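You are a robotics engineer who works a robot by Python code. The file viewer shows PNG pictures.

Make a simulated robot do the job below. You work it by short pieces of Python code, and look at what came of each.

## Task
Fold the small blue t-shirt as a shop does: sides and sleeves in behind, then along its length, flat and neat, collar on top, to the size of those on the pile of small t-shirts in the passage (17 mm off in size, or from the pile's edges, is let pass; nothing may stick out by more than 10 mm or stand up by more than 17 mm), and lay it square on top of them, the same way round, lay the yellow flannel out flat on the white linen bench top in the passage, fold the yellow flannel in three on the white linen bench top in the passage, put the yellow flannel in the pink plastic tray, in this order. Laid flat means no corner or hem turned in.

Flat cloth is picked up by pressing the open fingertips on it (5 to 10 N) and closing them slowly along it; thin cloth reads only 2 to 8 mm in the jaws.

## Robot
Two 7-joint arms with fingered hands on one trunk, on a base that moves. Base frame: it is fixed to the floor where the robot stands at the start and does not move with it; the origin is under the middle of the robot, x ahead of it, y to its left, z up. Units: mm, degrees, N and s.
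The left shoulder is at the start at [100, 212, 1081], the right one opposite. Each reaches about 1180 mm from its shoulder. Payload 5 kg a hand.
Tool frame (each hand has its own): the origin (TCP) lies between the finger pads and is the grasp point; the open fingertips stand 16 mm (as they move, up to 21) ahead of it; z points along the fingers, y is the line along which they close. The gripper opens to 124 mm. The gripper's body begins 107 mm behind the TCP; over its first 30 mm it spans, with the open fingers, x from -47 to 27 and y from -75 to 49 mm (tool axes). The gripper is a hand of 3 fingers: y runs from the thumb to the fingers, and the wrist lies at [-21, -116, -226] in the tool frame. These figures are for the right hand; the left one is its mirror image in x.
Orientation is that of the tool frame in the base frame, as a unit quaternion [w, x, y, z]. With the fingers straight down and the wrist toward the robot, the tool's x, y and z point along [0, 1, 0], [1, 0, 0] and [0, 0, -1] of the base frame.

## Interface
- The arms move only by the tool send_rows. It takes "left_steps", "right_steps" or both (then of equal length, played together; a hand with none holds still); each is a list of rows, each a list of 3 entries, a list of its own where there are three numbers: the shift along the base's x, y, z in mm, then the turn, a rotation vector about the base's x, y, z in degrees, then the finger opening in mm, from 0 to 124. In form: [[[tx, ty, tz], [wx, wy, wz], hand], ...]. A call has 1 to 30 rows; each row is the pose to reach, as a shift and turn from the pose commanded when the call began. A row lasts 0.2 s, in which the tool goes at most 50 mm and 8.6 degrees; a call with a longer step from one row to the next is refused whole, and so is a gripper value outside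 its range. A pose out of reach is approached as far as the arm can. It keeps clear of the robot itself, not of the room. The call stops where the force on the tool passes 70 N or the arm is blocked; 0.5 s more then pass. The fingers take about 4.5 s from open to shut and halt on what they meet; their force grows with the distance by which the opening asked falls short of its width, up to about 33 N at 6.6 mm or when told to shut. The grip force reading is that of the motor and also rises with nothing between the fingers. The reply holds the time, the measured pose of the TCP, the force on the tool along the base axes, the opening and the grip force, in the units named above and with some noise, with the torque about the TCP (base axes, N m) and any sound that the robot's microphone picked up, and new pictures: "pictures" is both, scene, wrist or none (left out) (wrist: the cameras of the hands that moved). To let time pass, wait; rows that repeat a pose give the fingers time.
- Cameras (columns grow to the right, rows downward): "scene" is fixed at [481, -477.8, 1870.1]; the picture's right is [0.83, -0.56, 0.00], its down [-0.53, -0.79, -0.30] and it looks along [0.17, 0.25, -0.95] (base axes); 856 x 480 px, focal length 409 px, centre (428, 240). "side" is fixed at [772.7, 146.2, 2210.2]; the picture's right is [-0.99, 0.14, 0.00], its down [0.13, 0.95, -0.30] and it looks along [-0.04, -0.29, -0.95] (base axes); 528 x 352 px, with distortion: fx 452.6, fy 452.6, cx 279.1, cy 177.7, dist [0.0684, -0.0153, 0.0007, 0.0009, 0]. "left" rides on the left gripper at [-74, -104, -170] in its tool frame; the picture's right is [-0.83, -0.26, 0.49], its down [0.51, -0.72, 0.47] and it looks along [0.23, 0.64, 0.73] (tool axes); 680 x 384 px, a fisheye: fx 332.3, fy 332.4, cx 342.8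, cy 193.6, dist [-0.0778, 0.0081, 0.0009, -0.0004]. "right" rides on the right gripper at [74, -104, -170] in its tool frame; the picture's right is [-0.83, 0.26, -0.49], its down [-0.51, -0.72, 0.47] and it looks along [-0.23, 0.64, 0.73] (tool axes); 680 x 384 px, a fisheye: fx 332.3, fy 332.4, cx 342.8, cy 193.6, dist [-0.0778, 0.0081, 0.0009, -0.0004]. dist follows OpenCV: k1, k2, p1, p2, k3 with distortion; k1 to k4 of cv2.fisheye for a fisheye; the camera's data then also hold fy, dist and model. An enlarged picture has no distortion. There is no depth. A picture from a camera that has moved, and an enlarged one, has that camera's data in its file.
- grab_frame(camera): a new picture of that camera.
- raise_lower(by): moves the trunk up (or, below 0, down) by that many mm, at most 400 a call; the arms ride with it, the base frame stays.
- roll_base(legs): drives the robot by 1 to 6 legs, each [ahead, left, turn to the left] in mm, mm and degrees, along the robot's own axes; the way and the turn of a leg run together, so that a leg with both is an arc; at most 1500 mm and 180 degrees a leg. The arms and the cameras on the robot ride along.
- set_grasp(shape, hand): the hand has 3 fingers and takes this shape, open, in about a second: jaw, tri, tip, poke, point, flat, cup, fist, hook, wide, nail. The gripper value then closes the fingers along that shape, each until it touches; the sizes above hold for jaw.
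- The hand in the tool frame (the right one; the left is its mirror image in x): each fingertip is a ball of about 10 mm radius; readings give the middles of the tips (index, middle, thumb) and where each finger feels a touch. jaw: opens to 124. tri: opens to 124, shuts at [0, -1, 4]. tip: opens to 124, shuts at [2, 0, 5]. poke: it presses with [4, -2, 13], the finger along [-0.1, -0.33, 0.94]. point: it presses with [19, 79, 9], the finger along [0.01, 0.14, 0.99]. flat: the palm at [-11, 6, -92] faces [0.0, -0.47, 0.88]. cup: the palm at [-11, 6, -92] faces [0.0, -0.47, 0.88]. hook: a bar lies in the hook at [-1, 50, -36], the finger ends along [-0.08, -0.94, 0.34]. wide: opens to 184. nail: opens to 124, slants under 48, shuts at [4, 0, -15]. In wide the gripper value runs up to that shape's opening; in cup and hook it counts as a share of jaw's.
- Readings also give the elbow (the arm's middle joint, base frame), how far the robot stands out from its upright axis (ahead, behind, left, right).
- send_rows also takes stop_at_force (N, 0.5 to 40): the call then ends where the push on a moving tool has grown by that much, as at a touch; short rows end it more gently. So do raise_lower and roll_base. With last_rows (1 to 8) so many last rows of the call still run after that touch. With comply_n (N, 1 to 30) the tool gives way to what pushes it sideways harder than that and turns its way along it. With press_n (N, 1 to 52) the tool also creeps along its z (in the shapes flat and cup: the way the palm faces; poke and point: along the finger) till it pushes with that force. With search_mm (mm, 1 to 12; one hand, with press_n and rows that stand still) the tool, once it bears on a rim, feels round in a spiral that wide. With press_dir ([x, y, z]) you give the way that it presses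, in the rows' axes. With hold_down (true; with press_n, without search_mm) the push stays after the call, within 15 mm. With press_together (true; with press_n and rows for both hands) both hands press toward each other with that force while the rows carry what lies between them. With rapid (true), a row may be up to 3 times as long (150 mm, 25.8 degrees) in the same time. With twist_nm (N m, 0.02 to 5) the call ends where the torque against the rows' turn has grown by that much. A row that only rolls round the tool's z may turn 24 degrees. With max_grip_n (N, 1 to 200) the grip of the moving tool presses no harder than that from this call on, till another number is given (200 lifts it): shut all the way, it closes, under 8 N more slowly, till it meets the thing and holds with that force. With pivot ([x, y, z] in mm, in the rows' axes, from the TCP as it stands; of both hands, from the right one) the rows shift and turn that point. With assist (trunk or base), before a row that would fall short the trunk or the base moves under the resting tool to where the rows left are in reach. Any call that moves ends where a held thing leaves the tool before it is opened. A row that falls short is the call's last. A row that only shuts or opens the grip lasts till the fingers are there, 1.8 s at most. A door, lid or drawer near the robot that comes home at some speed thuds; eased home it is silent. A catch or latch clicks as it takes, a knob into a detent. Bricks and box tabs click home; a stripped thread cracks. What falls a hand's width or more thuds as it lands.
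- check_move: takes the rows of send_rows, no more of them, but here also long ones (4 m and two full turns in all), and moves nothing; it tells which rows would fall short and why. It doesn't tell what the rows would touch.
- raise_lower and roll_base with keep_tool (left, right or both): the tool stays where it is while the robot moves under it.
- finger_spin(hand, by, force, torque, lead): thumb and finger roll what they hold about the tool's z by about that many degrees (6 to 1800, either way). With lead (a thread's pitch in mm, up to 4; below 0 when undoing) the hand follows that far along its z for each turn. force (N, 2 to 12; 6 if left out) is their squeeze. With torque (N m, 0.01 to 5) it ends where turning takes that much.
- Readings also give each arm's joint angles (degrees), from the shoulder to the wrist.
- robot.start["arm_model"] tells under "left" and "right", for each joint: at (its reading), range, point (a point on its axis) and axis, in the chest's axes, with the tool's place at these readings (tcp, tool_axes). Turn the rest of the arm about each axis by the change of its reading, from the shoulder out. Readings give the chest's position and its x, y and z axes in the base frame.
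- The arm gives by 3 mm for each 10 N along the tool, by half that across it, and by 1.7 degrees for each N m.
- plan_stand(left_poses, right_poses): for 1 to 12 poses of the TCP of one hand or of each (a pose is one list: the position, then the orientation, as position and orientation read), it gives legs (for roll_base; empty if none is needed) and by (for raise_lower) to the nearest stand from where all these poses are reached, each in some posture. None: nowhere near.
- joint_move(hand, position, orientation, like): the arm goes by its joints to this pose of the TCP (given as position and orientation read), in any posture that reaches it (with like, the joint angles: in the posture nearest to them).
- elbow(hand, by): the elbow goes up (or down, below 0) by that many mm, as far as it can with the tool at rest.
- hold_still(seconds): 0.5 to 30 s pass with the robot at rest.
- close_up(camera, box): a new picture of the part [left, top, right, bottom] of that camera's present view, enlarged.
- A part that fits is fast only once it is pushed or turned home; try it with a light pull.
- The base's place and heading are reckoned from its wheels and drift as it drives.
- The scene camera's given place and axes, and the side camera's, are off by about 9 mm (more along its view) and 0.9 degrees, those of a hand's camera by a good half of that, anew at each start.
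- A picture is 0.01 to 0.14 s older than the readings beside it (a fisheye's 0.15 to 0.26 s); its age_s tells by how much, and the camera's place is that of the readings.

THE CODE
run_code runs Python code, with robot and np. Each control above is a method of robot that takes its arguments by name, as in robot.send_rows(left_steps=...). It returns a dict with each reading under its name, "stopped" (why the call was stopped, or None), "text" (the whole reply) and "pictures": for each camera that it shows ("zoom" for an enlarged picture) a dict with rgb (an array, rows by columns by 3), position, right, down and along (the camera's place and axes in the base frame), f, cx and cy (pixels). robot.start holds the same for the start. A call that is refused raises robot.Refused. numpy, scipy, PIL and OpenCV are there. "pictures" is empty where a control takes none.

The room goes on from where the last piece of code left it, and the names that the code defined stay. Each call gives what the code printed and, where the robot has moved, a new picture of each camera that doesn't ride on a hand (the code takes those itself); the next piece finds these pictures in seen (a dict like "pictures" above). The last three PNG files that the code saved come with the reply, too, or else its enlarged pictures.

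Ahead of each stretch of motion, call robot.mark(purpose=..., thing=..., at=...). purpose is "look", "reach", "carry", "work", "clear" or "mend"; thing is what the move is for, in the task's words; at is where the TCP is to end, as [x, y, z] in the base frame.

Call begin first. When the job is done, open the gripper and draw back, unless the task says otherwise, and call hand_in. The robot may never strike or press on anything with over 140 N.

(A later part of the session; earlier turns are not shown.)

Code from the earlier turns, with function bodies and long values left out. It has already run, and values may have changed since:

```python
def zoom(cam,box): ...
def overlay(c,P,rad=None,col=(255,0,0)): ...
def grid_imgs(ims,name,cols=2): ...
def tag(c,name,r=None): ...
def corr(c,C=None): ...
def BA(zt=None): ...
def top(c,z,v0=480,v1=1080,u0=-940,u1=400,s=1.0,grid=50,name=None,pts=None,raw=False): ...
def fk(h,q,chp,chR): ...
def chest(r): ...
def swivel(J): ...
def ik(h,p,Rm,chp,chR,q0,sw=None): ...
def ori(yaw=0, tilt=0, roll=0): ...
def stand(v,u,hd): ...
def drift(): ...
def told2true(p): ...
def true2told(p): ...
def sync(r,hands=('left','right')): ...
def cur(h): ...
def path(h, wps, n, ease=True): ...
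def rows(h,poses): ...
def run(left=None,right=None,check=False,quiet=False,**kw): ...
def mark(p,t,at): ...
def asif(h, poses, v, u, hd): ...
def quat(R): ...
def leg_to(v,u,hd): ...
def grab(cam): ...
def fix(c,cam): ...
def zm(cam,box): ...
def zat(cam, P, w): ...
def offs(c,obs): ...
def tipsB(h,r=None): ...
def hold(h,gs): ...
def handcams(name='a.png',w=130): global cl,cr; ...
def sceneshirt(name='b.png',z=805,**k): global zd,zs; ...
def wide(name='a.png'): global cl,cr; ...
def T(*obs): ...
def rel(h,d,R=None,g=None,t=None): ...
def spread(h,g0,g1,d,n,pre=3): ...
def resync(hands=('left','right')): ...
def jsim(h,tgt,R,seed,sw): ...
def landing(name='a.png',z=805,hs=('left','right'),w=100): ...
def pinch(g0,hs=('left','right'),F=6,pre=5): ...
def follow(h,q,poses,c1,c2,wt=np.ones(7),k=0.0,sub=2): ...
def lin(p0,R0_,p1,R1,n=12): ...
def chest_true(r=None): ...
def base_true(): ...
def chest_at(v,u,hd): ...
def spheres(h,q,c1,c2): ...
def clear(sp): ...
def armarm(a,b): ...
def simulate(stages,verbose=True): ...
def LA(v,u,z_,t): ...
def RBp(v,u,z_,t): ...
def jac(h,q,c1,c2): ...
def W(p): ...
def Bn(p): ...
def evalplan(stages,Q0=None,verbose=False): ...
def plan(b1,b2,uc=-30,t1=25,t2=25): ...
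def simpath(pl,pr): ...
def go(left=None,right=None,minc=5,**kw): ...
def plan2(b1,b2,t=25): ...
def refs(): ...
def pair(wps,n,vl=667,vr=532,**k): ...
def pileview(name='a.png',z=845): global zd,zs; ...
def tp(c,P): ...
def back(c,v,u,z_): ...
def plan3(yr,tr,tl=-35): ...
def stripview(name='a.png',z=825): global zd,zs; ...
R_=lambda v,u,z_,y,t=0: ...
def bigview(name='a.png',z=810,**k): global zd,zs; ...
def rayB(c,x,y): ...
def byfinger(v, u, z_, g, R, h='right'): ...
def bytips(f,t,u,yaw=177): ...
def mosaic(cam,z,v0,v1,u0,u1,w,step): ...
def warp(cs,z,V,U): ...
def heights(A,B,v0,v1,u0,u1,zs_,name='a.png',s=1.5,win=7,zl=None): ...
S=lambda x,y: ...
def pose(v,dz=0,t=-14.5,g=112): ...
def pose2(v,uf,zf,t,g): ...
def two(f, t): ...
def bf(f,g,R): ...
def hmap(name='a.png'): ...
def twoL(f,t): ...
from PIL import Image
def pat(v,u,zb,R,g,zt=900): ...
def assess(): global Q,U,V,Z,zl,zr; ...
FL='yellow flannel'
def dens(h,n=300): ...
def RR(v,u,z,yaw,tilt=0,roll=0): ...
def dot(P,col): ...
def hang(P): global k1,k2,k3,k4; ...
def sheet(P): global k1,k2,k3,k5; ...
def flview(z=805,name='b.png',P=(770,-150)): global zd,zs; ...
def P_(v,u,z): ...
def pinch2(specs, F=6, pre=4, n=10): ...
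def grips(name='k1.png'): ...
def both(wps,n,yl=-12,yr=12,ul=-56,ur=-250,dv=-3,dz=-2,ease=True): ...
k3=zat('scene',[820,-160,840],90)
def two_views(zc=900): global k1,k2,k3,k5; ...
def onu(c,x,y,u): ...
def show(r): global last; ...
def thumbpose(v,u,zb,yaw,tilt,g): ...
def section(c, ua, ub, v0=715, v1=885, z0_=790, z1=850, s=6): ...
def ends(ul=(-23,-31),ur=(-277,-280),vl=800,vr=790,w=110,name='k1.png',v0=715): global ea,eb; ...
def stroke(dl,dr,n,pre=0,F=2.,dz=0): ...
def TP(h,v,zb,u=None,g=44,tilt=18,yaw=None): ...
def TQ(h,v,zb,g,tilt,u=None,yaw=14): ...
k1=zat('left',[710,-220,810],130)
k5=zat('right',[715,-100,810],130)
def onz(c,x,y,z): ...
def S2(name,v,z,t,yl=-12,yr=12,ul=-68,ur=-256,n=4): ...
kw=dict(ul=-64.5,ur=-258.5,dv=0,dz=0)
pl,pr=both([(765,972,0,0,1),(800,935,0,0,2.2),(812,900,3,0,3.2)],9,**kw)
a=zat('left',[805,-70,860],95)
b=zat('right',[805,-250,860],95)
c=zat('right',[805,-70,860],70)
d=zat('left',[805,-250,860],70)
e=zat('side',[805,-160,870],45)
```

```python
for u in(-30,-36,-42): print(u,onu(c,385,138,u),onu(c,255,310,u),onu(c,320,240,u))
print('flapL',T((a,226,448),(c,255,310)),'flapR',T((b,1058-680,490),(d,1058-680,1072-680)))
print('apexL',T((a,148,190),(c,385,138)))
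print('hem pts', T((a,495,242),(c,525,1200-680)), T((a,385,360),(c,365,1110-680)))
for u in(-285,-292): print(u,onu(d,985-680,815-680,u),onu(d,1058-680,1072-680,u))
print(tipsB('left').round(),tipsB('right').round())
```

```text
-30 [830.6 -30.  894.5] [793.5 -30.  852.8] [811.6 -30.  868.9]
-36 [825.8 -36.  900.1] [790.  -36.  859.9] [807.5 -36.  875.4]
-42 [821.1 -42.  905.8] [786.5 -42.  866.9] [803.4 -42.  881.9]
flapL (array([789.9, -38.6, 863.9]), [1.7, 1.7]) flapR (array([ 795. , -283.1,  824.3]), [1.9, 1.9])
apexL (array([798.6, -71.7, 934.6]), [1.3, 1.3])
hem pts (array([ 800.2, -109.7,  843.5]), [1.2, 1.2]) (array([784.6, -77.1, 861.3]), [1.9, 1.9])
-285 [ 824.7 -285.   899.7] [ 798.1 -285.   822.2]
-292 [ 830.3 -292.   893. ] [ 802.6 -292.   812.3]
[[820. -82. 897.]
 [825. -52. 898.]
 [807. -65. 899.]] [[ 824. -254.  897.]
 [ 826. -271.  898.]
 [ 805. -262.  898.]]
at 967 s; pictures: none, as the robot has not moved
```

```python
UL,UR=-62,-254
def two(wl,wr,n,yl=-12,yr=12,ease=True,ul=None,ur=None):
    ul=UL if ul is None else ul; ur=UR if ur is None else ur
    return path('left',[([v,ul,z],ori(yl,t),g,tt) for v,z,t,g,tt in wl],n,ease=ease),path('right',[([v,ur,z],ori(yr,t),g,tt) for v,z,t,g,tt in wr],n,ease=ease)
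evalplan([dict(name='hang',left=RR(850,UL,1005,-12,0,0),right=RR(850,UR,985,12,0,0)),dict(name='lay',left=RR(712,UL,882,-12,0,0),right=RR(735,UR,893,12,0,0)),
 dict(name='rev',left=RR(765,UL,845,-12,-20,0),right=RR(792,UR,865,12,-20,0)),dict(name='fin',left=RR(680,UL,836,-12,-10,0),right=RR(705,UR,838,12,-10,0))],verbose=True)
pl,pr=two([(825,955,0,0,1),(852,1006,0,0,2),(828,995,0,0,2.9),(775,945,0,0,4),(716,888,-3,0,5.4)],[(828,945,0,0,1),(852,986,0,0,2),(828,976,0,0,2.9),(782,935,0,0,4),(736,896,-3,0,5.4)],17)
mark('mend',FL,pl[-1][0])
r=go(left=pl,right=pr)
two_views(850)
flview(z=805,P=(770,-160))
grid_imgs([k1['rgb'],k5['rgb']],'k1.png')
```

```text
hang arm-arm (45, 'cam/cam')
     l [ 13  87  45 110  78 -78  27] err 0 (63, 'elbow/Lwall') elb [ 406  225 1072]
     r [138  -8 -88  77  71 -71  57] err 0 (133, 'elbow/Rwall') elb [ 519 -681 1178]
lay arm-arm (43, 'cam/cam')
     l [  7  62  51 132  64 -87  27] err 0 (64, 'elbow/Lwall') elb [295 221 896]
     r [135  -2 -93  99  62 -73  75] err 0 (114, 'elbow/Rwall') elb [ 514 -727 1149]
rev arm-arm (24, 'cam/cam')
     l [  8  82  35 115  78 -84  30] err 0 (63, 'elbow/Lwall') elb [ 389  229 1031]
     r [131 -11 -92  73  82 -78  52] err 0 (110, 'knuck/bench') elb [ 530 -657 1120]
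fin arm-arm (25, 'cam/cam')
     l [  5  62  47 132  66 -91  28] err 0 (63, 'elbow/Lwall') elb [291 223 900]
     r [132  -4 -95  97  69 -74  72] err 0 (90, 'knuck/bench') elb [ 520 -716 1125]
sim left [  8  65  50 130  67 -88  28] err 0 (63, 'elbow/Lwall')
sim right [135  -3 -92  97  66 -74  72] err 0 (120, 'elbow/Rwall')
sim arm-arm (41, 'cam/cam')
t 970.4 stopped None
  left [715.9 -61.  887.7] F [-0.1  0.6 -0.1] w 4.2 g 32.8 elb [311. 227. 919.] [  7  65  50 130  67 -88  28]
  right [ 735.8 -253.9  895.8] F [-1.2 -0.8 -1.9] w 5.1 g 33.0 elb [ 516. -720. 1149.] [134  -3 -92  97  66 -74  72]
at 971 s; pictures: scene, side, k3.png, b.png, k1.png
```

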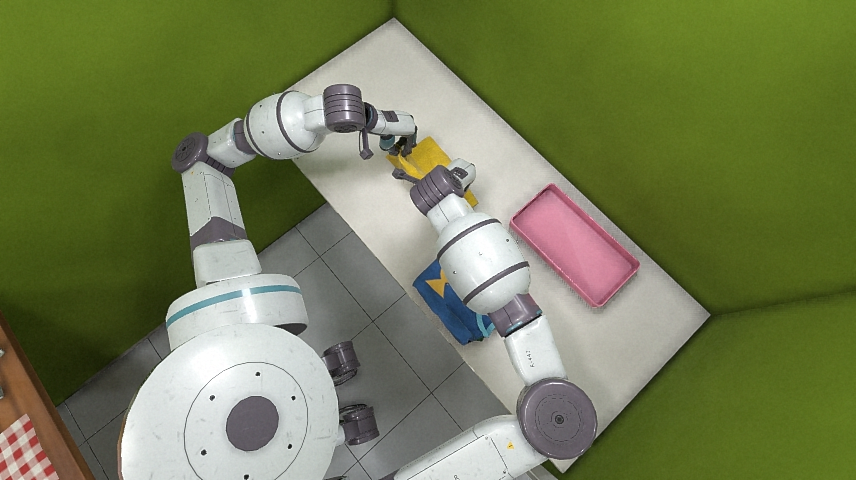

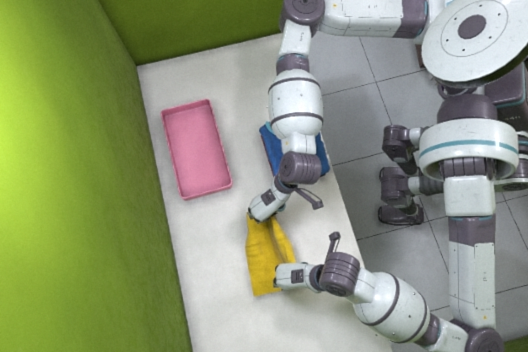

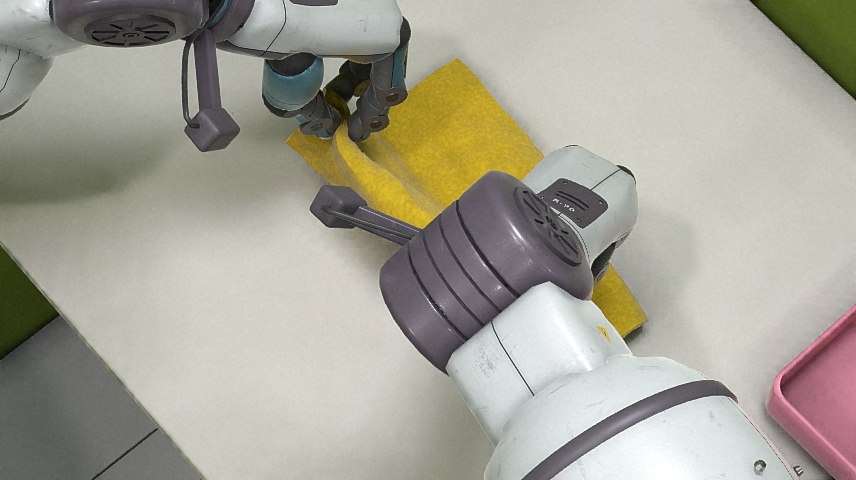

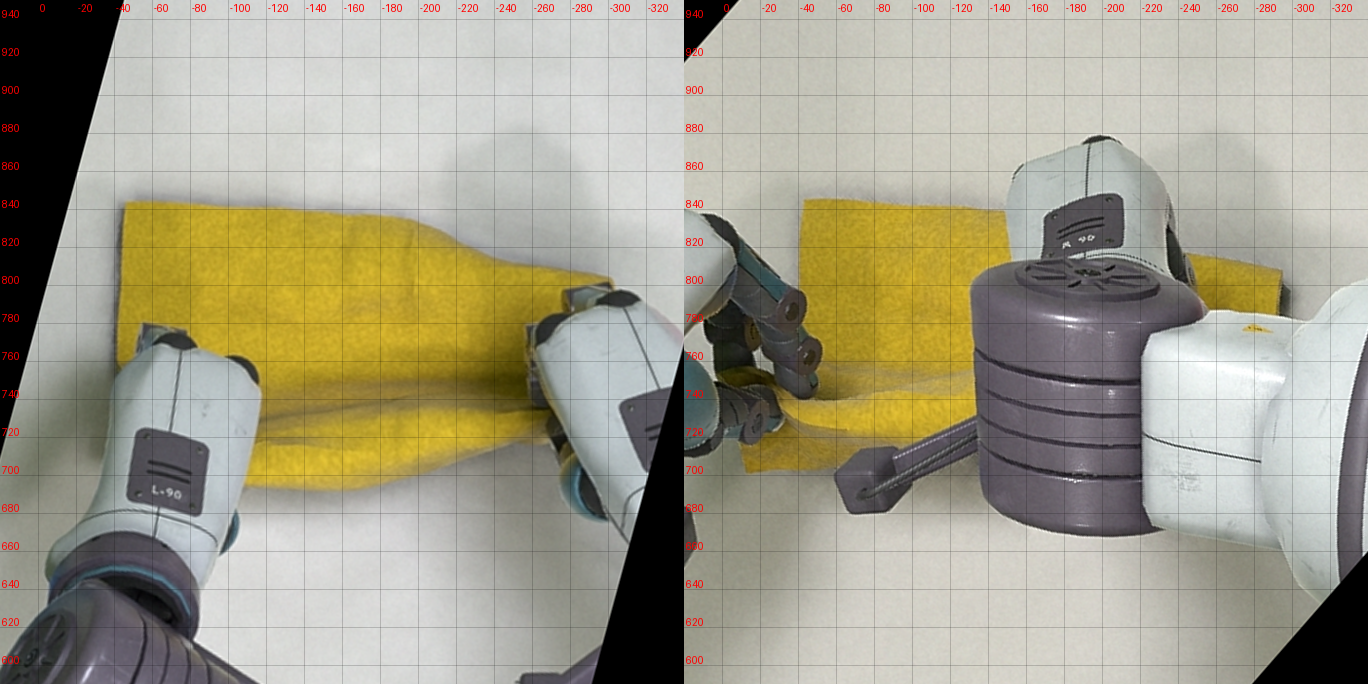

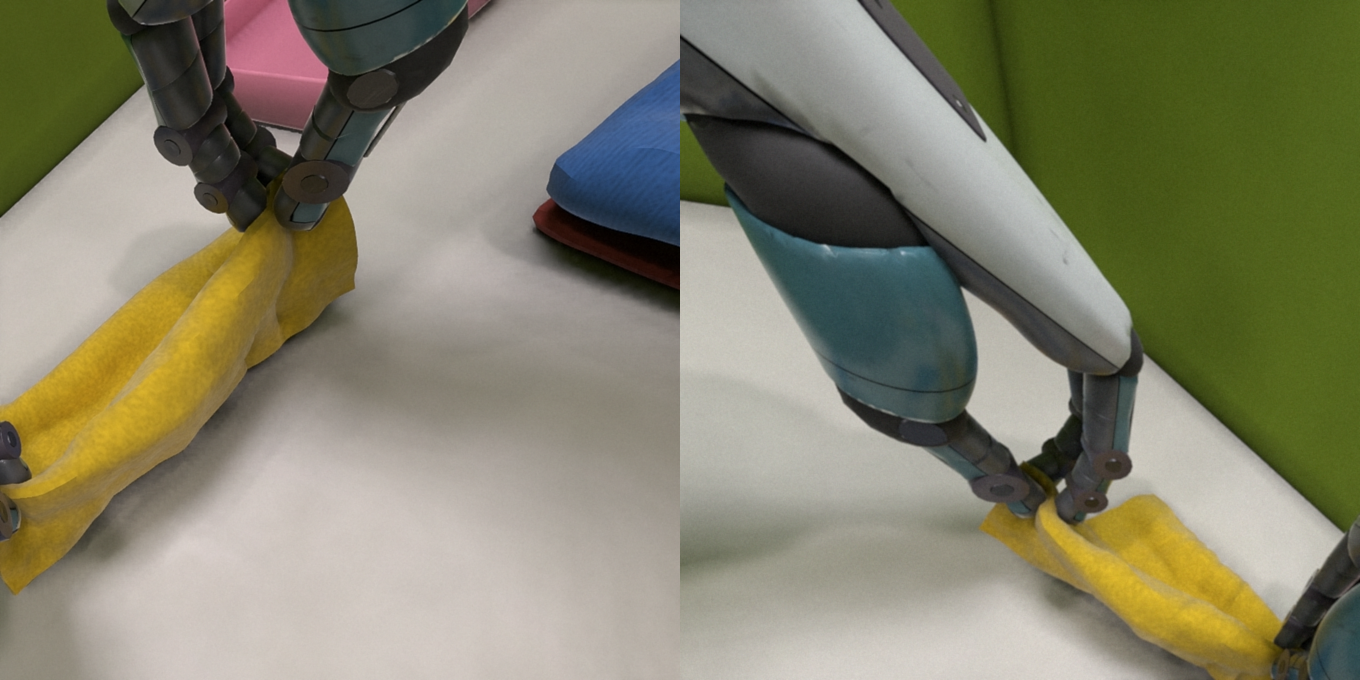

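```python
c=zat('scene',[795,-290,808],22); d=zat('side',[810,-240,808],30)
Image.fromarray(c['rgb']).save('k3.png'); Image.fromarray(d['rgb']).resize((1056,704),Image.BICUBIC).save('k2.png')
```

```text
at 971 s; pictures: k3.png, k2.png
```

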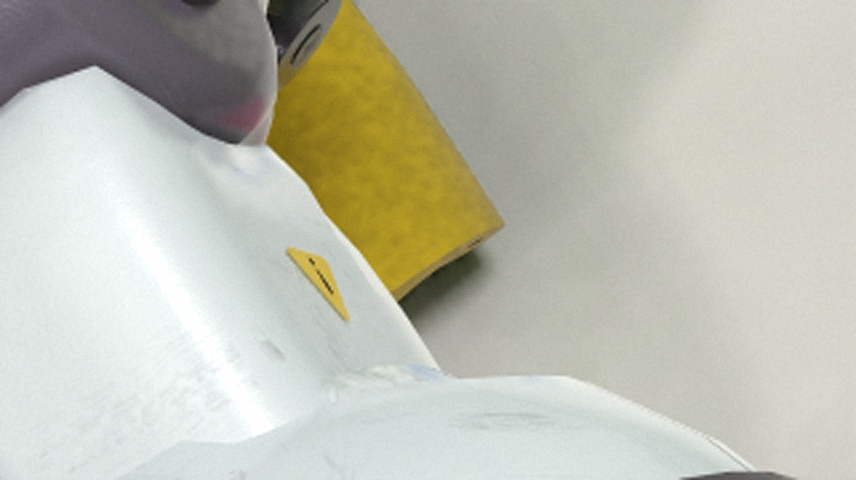

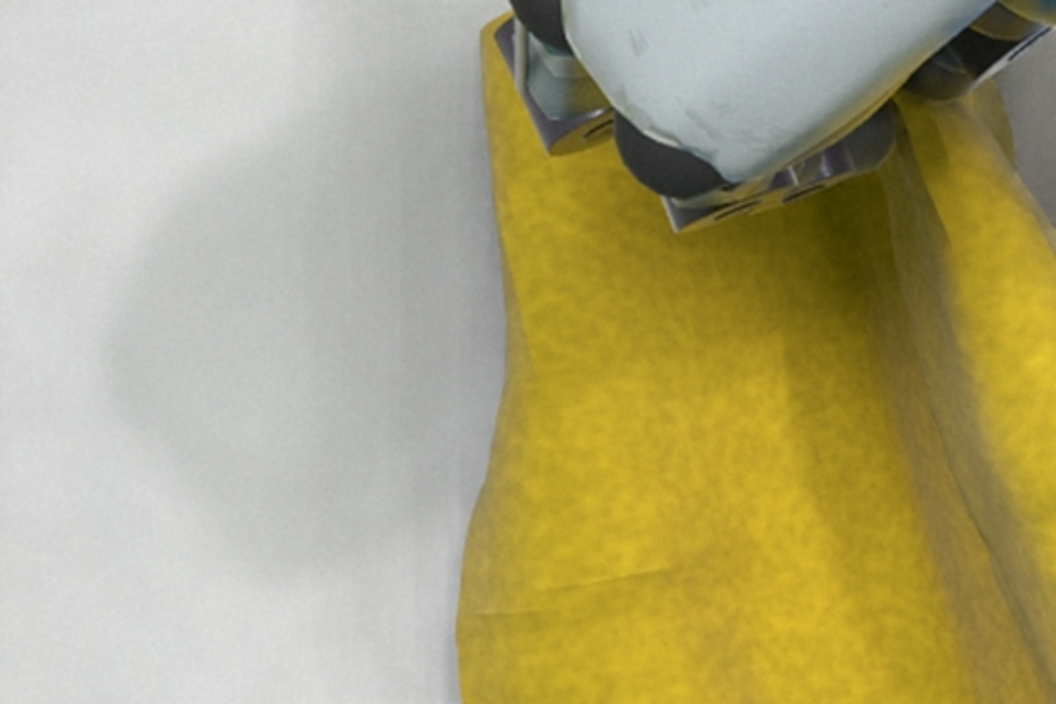

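```python
pl,pr=two([(672,880,-5,0,1)],[(668,890,-5,0,1)],5,ul=-61,ur=-254)
mark('mend',FL,pl[-1][0])
r=go(left=pl,right=pr)
two_views(850)
flview(z=805,P=(740,-160))
grid_imgs([k1['rgb'],k5['rgb']],'k1.png')
```

```text
sim left [  5  61  54 135  68 -92  28] err 0 (69, 'elbow/Lwall')
sim right [135  -2 -92 106  66 -78  79] err 0 (109, 'elbow/Rwall')
sim arm-arm (38, 'cam/cam')
t 972.6 stopped None
  left [672.3 -61.6 879.7] F [-0.4  0.9 -0.4] w 4.2 g 32.7 elb [286. 225. 900.] [  5  62  54 135  68 -92  28]
  right [ 668.1 -254.2  889.4] F [-0.7 -1.5 -2. ] w 5.1 g 33.4 elb [ 513. -731. 1154.] [135  -2 -92 106  67 -78  78]
at 973 s; pictures: scene, side, k3.png, b.png, k1.png
```

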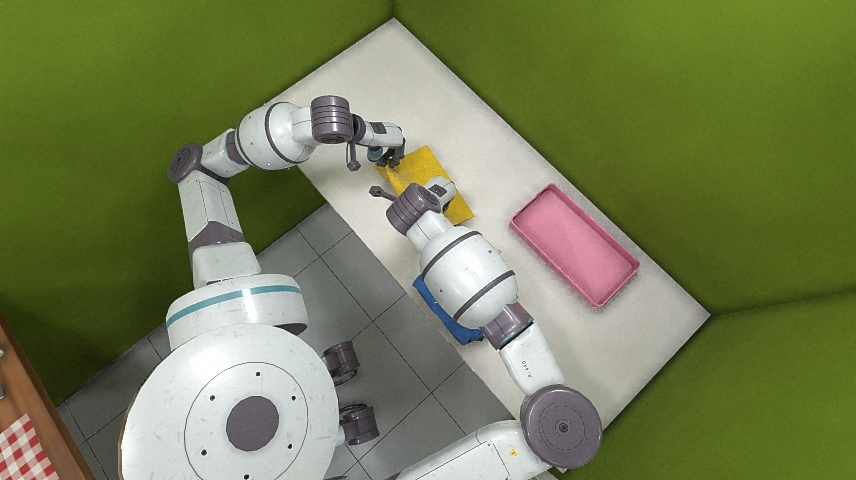

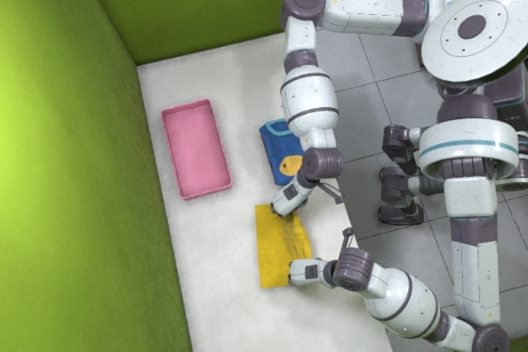

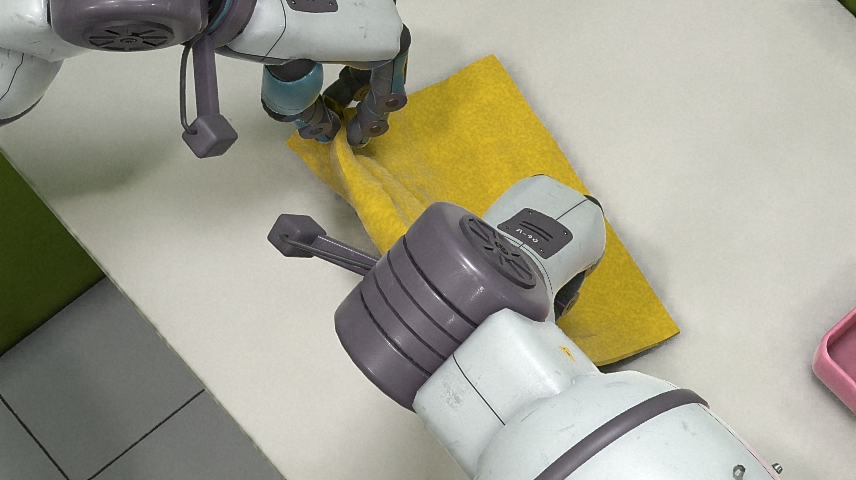

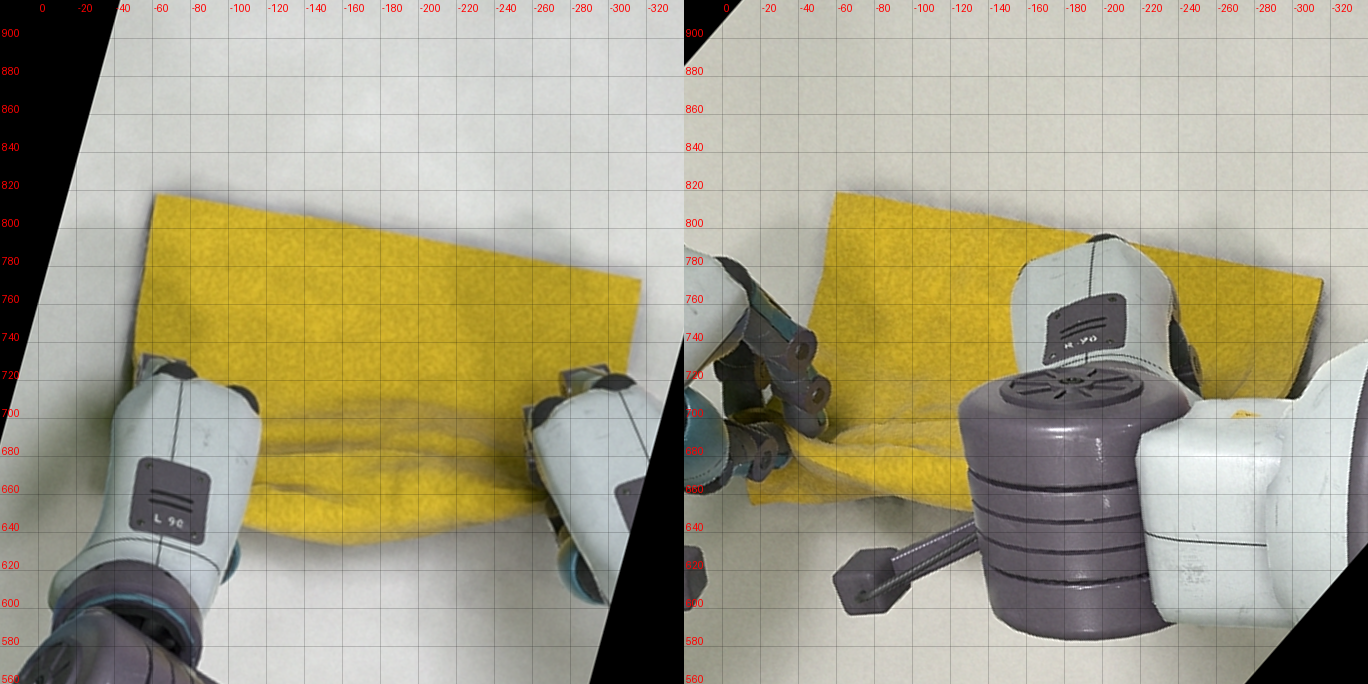

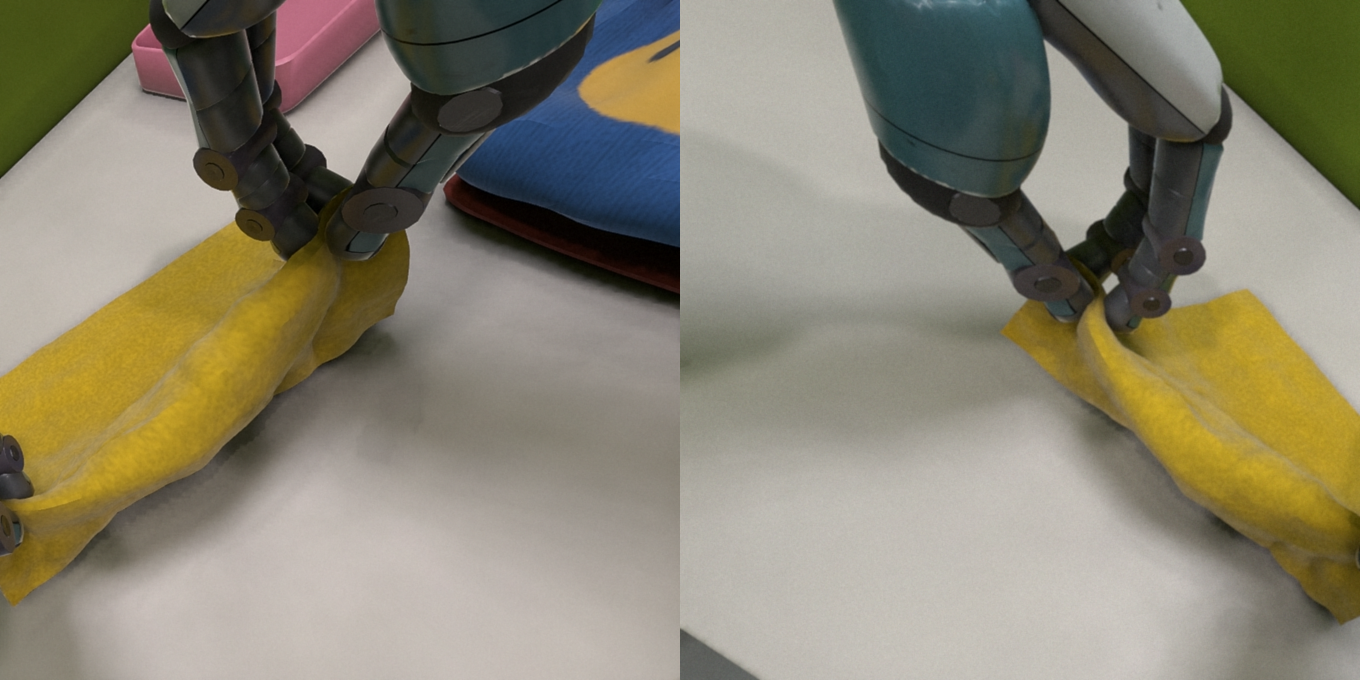

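```python
pl,pr=two([(700,870,-14,0,1),(738,848,-20,0,2.2)],[(698,882,-14,0,1),(738,864,-20,0,2.2)],6,ul=-61,ur=-254)
mark('mend',FL,pl[-1][0])
r=go(left=pl,right=pr)
two_views(830)
flview(z=805,P=(740,-160))
grid_imgs([k1['rgb'],k5['rgb']],'k1.png')
```

```text
sim left [  5  79  41 118  77 -88  30] err 0 (61, 'elbow/Lwall')
sim right [132  -8 -92  84  81 -79  59] err 0 (109, 'knuck/bench')
sim arm-arm (19, 'cam/cam')
t 974.7 stopped None
  left [738. -61. 848.] F [-1.1  1.5 -0.1] w 3.2 g 32.9 elb [ 371.  233. 1011.] [  5  79  40 118  78 -88  30]
  right [ 737.8 -253.9  864.7] F [-1.  -1.1 -1.7] w 4.6 g 32.9 elb [ 527. -683. 1124.] [132  -8 -91  84  81 -80  60]
at 975 s; pictures: scene, side, k3.png, b.png, k1.png
```

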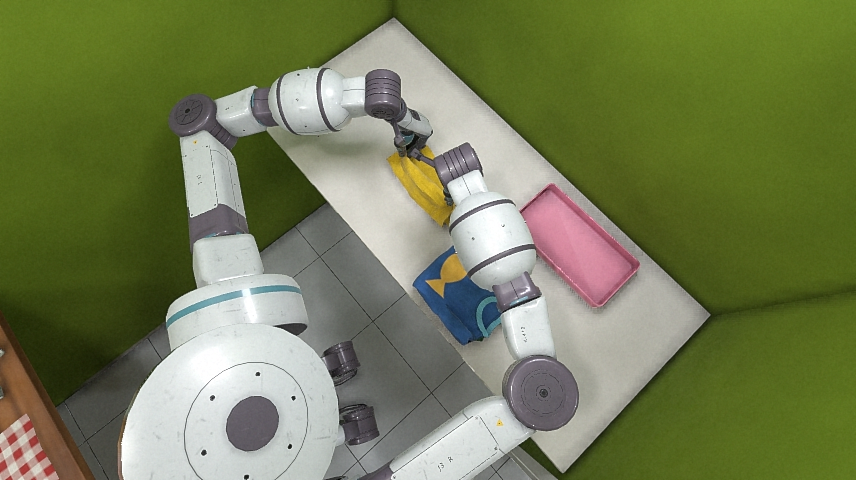

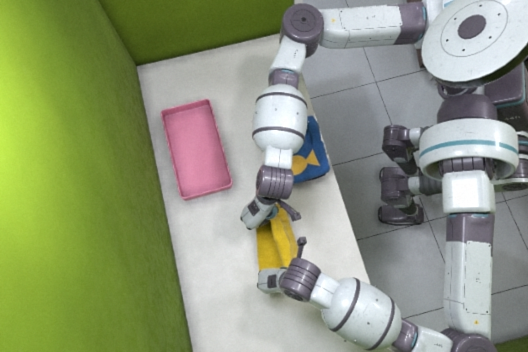

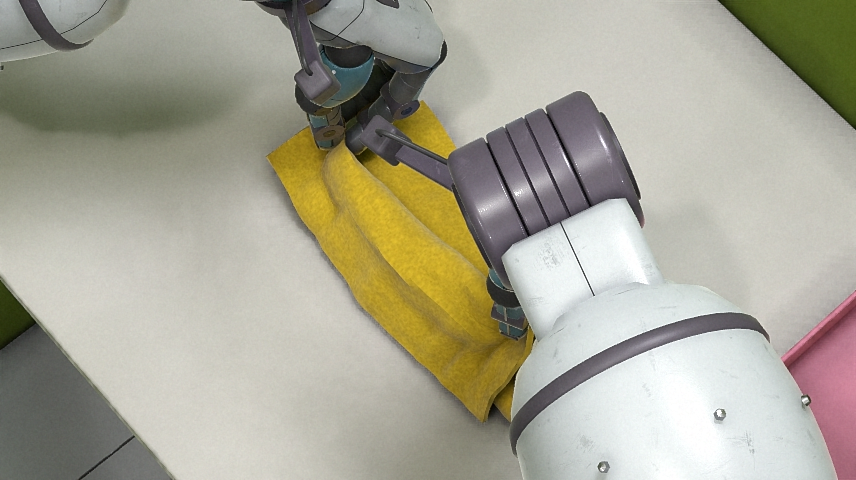

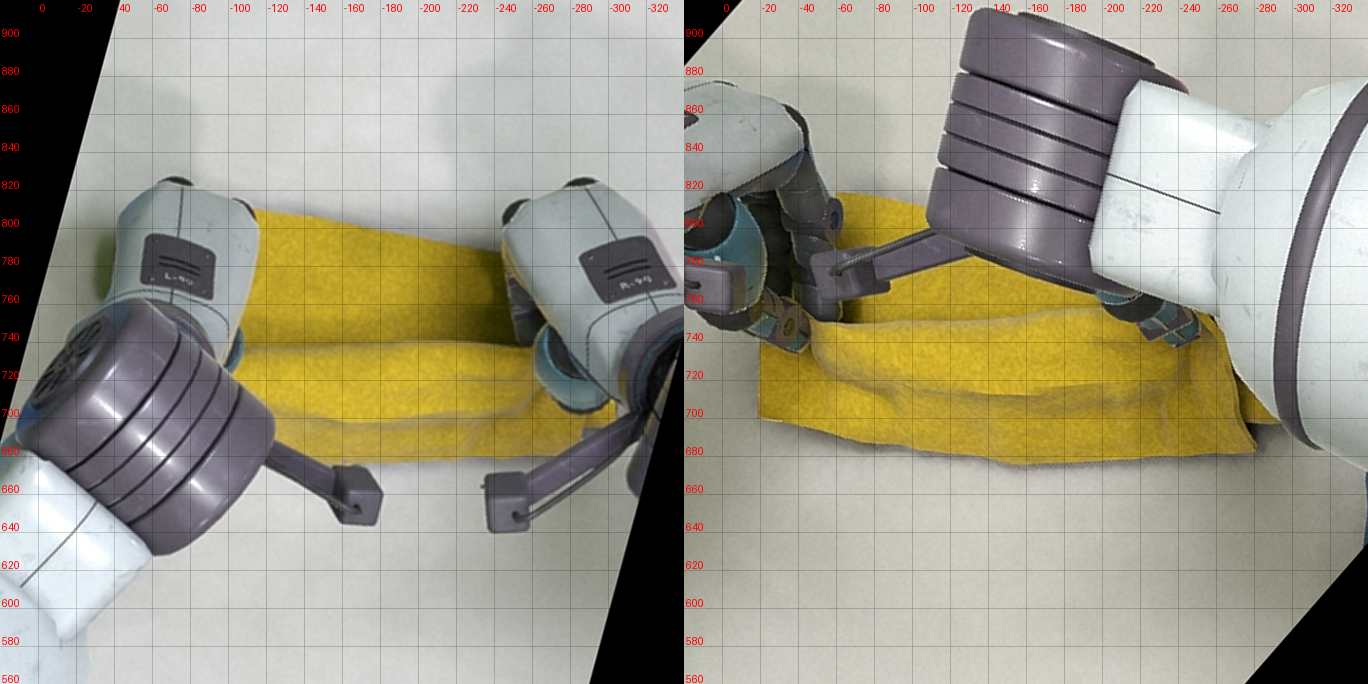

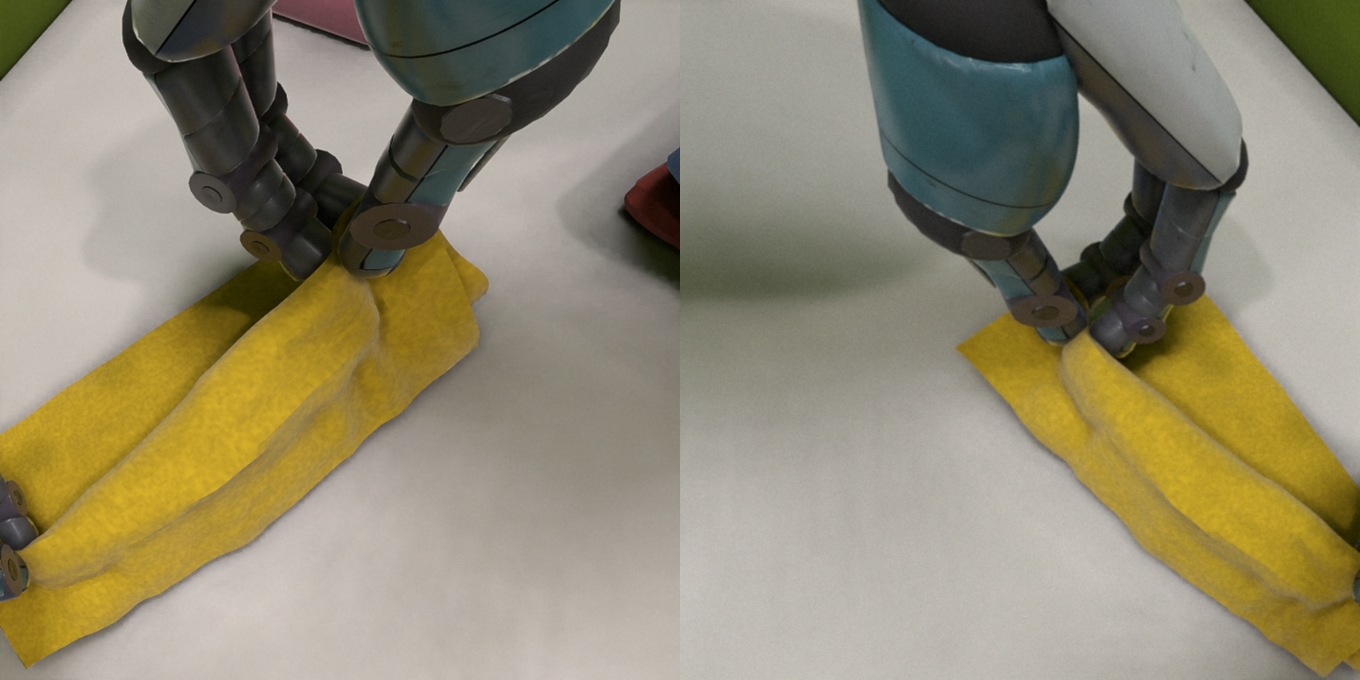

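```python
pl,pr=two([(740,833,-18,0,1),(700,832,-10,0,2.2),(655,835,-3,0,3.5)],[(740,843,-18,0,1),(698,838,-10,0,2.2),(650,837,-3,0,3.5)],9,ul=-58,ur=-252)
mark('mend',FL,pl[-1][0])
r=go(left=pl,right=pr)
two_views(820)
flview(z=805,P=(720,-160))
grid_imgs([k1['rgb'],k5['rgb']],'k1.png')
```

```text
sim left [  0  55  53 138  63 -87  25] err 0 (61, 'elbow/Lwall')
sim right [132  -2 -96 110  59 -76  84] err 0 (89, 'knuck/bench')
sim arm-arm (19, 'cam/cam')
t 977.0 stopped None
  left [655.1 -57.8 835.1] F [-0.6  0.4 -0.4] w 1.7 g 33.5 elb [238. 215. 866.] [  1  55  53 138  63 -88  25]
  right [ 649.6 -252.3  836.8] F [-1.2 -0.7 -2.1] w 4.2 g 33.2 elb [ 517. -734. 1102.] [129  -2 -94 110  58 -80  82]
at 977 s; pictures: scene, side, k3.png, b.png, k1.png
```

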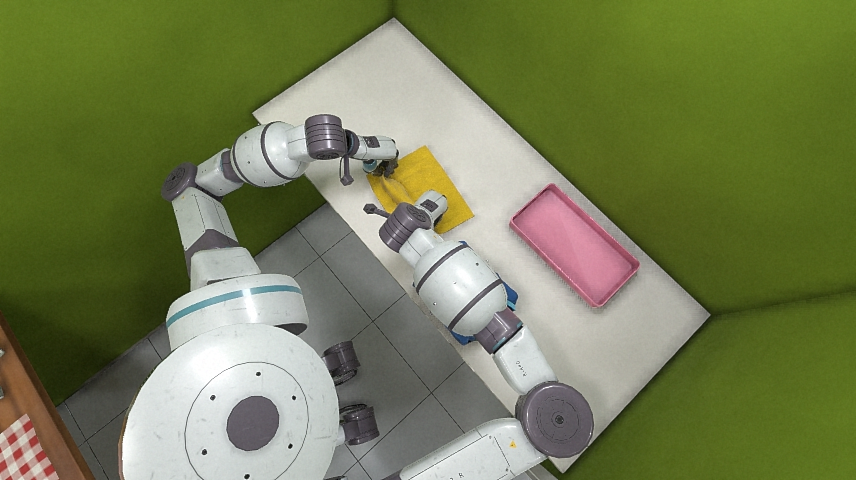

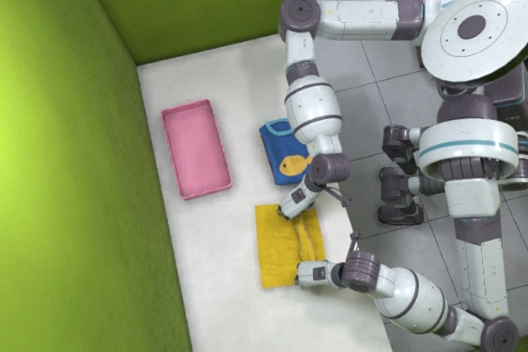

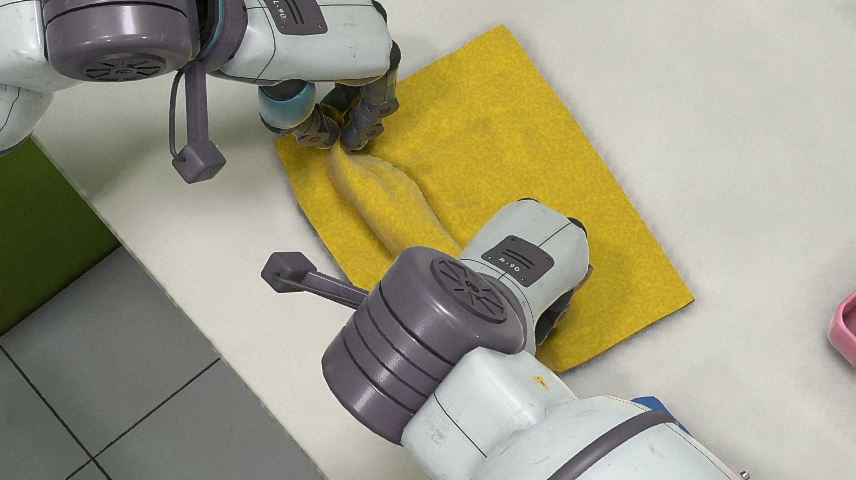

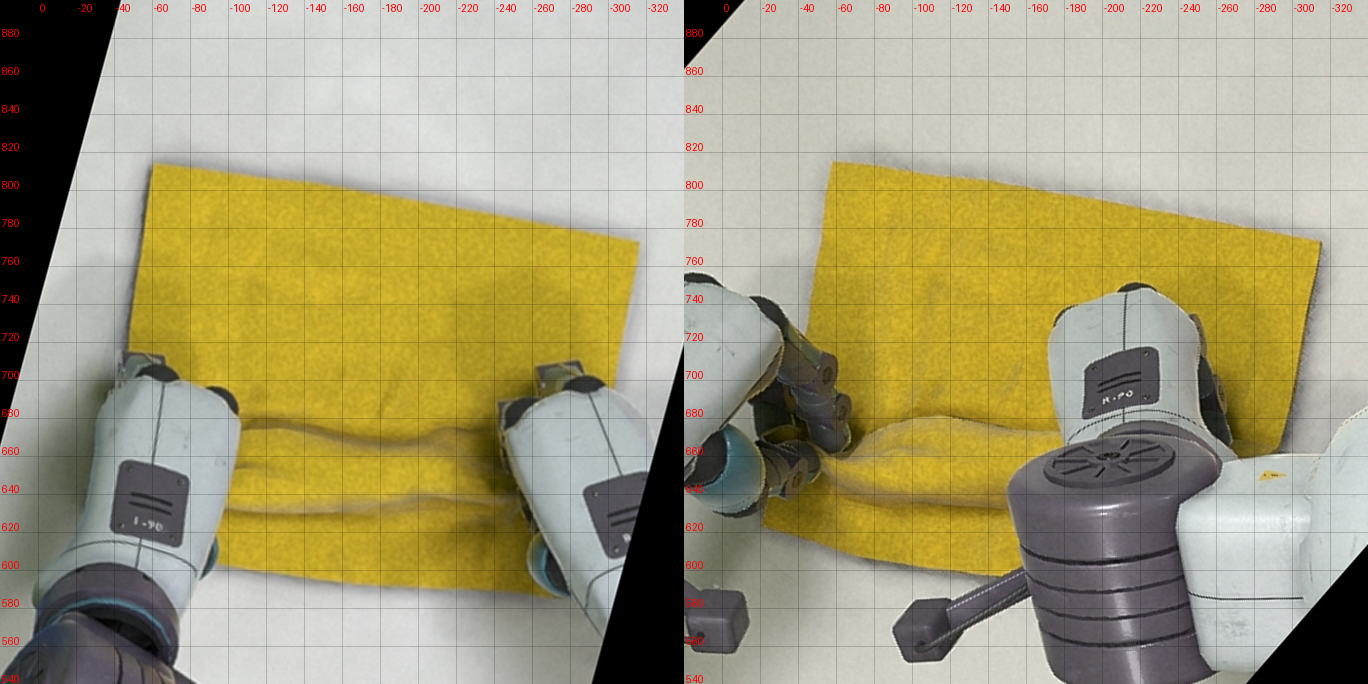

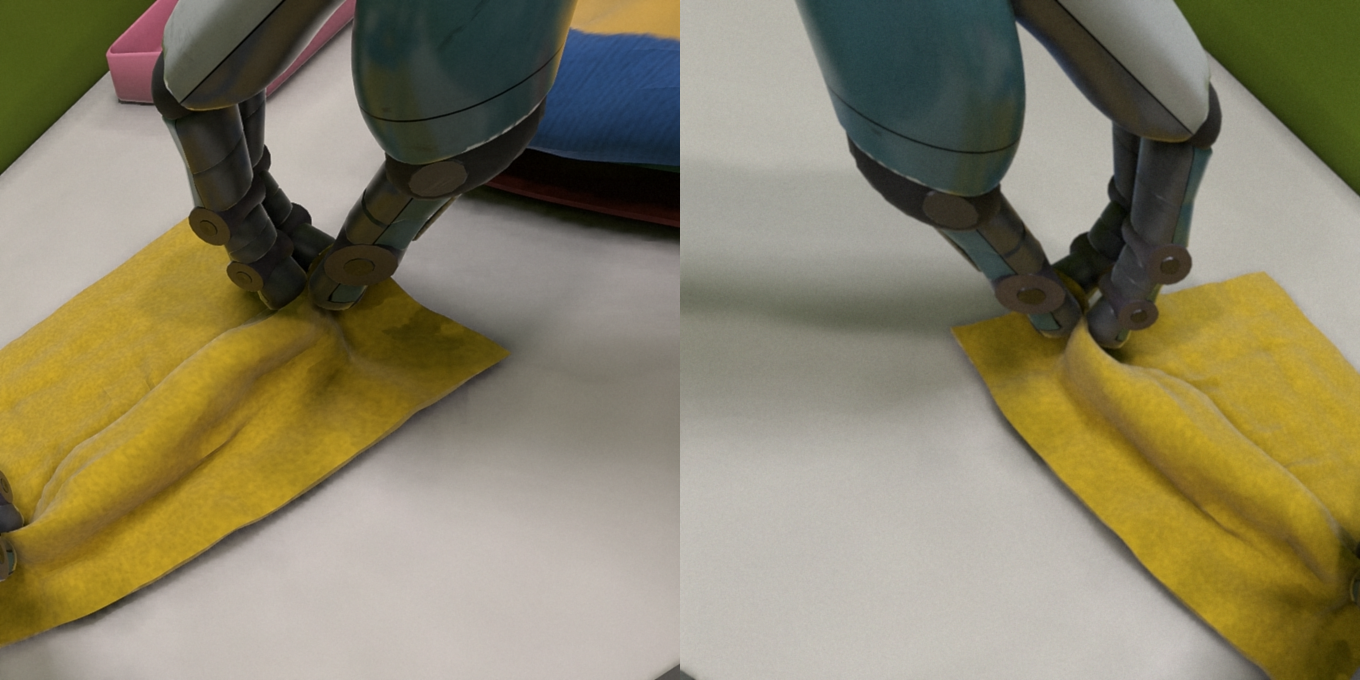

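```python
pl=path('left',[([655,-58,835],ori(-12,-3),12,3),([657,-58,838],ori(-12,-2),30,7),([672,-62,862],ori(-12,0),40,9.5),([735,-80,856],ori(-12,0),44,12),([760,-86,823],ori(-12,0),44,14.5)],15,ease=False)
pr=path('right',[([650,-252,837],ori(12,-3),12,3),([652,-252,840],ori(12,-2),30,7),([665,-255,864],ori(10,0),40,9.5),([712,-268,856],ori(6,0),44,12),([731,-275,820],ori(4,0),44,14.5)],15,ease=False)
mark('mend',FL,pl[-1][0])
r=go(left=pl,right=pr)
flview(z=805,P=(720,-160))
```

```text
sim left [  7  67  39 127  59 -75  31] err 0 (68, 'elbow/Lwall')
sim right [128  -2 -96 101  53 -78  83] err 0 (74, 'thumb/pile')
sim arm-arm (27, 'cam/cam')
t 981.0 stopped None
  left [759.5 -86.5 823. ] F [-0.1  0.6 -0.2] w 43.3 g 0.2 elb [322. 227. 930.] [  7  68  38 127  59 -76  32]
  right [ 731.6 -274.7  819.9] F [-0.5 -0.3 -1.5] w 42.8 g 0.1 elb [ 518. -733. 1087.] [127  -2 -95 101  53 -78  83]
at 981 s; pictures: scene, side, b.png
```

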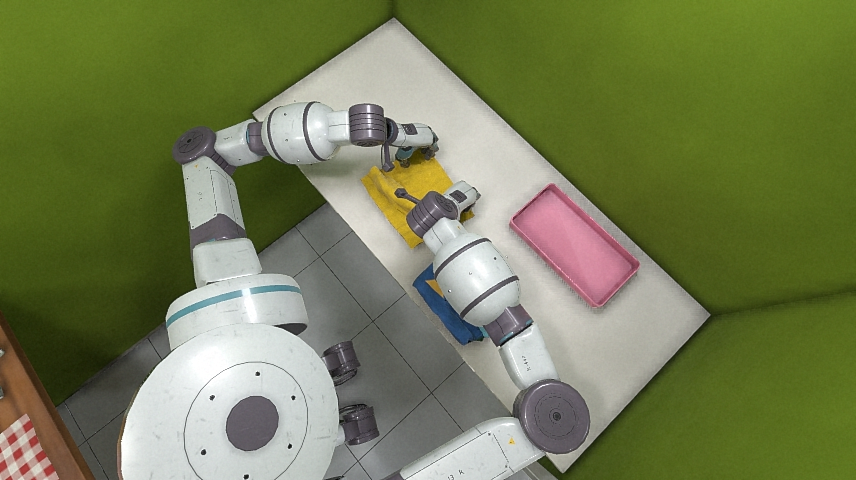

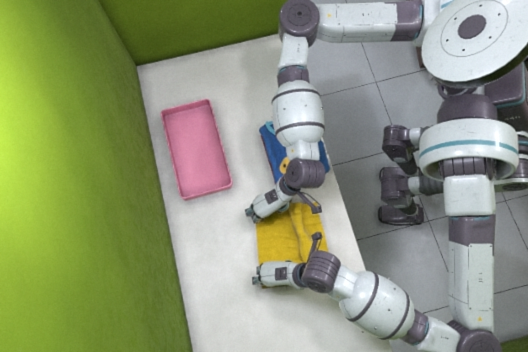

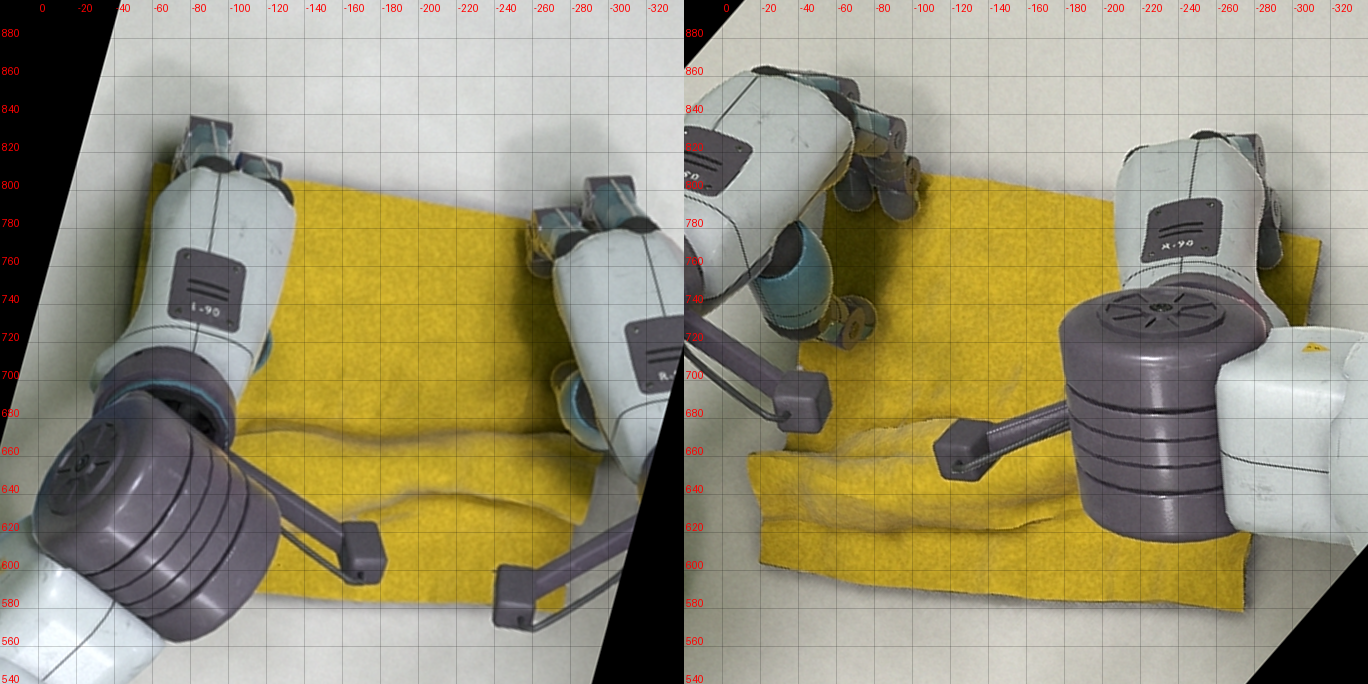

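```python
pl=[cur('left')]*2+path('left',[([848,-61.5,823],ori(-4,0),44)],10,ease=False)
pr=[cur('right')]*2+path('right',[([848,-252,820],ori(12,0),44)],10,ease=False)
pl=[(p,R,44.) for p,R,g in pl];pr=[(p,R,44.) for p,R,g in pr]
simpath(pl,pr)
mark('mend',FL,pl[-1][0])
r=run(left=pl,right=pr,press_n=2.5)
flview(z=805,P=(770,-160))
```

```text
left [ 12  79  28 115  59 -68  40] err 0 (66, 'elbow/Lwall') elb [ 379.  228. 1001.]
right [126  -8 -94  80  58 -66  62] err 0 (74, 'thumb/pile') elb [ 528. -685. 1078.]
arm-arm (25, 'cam/cam')
t 983.9 stopped None
  left [847.5 -61.8 818.2] F [-1.1  0.7  1.8] w 44.6 g 0.1 elb [ 380.  228. 1001.] [ 12  79  27 115  59 -67  40]
  right [ 847.6 -252.2  817. ] F [-2.  -0.6  3.1] w 44.1 g 0.1 elb [ 528. -684. 1067.] [124  -8 -93  79  57 -67  61]
at 984 s; pictures: scene, side, b.png
```

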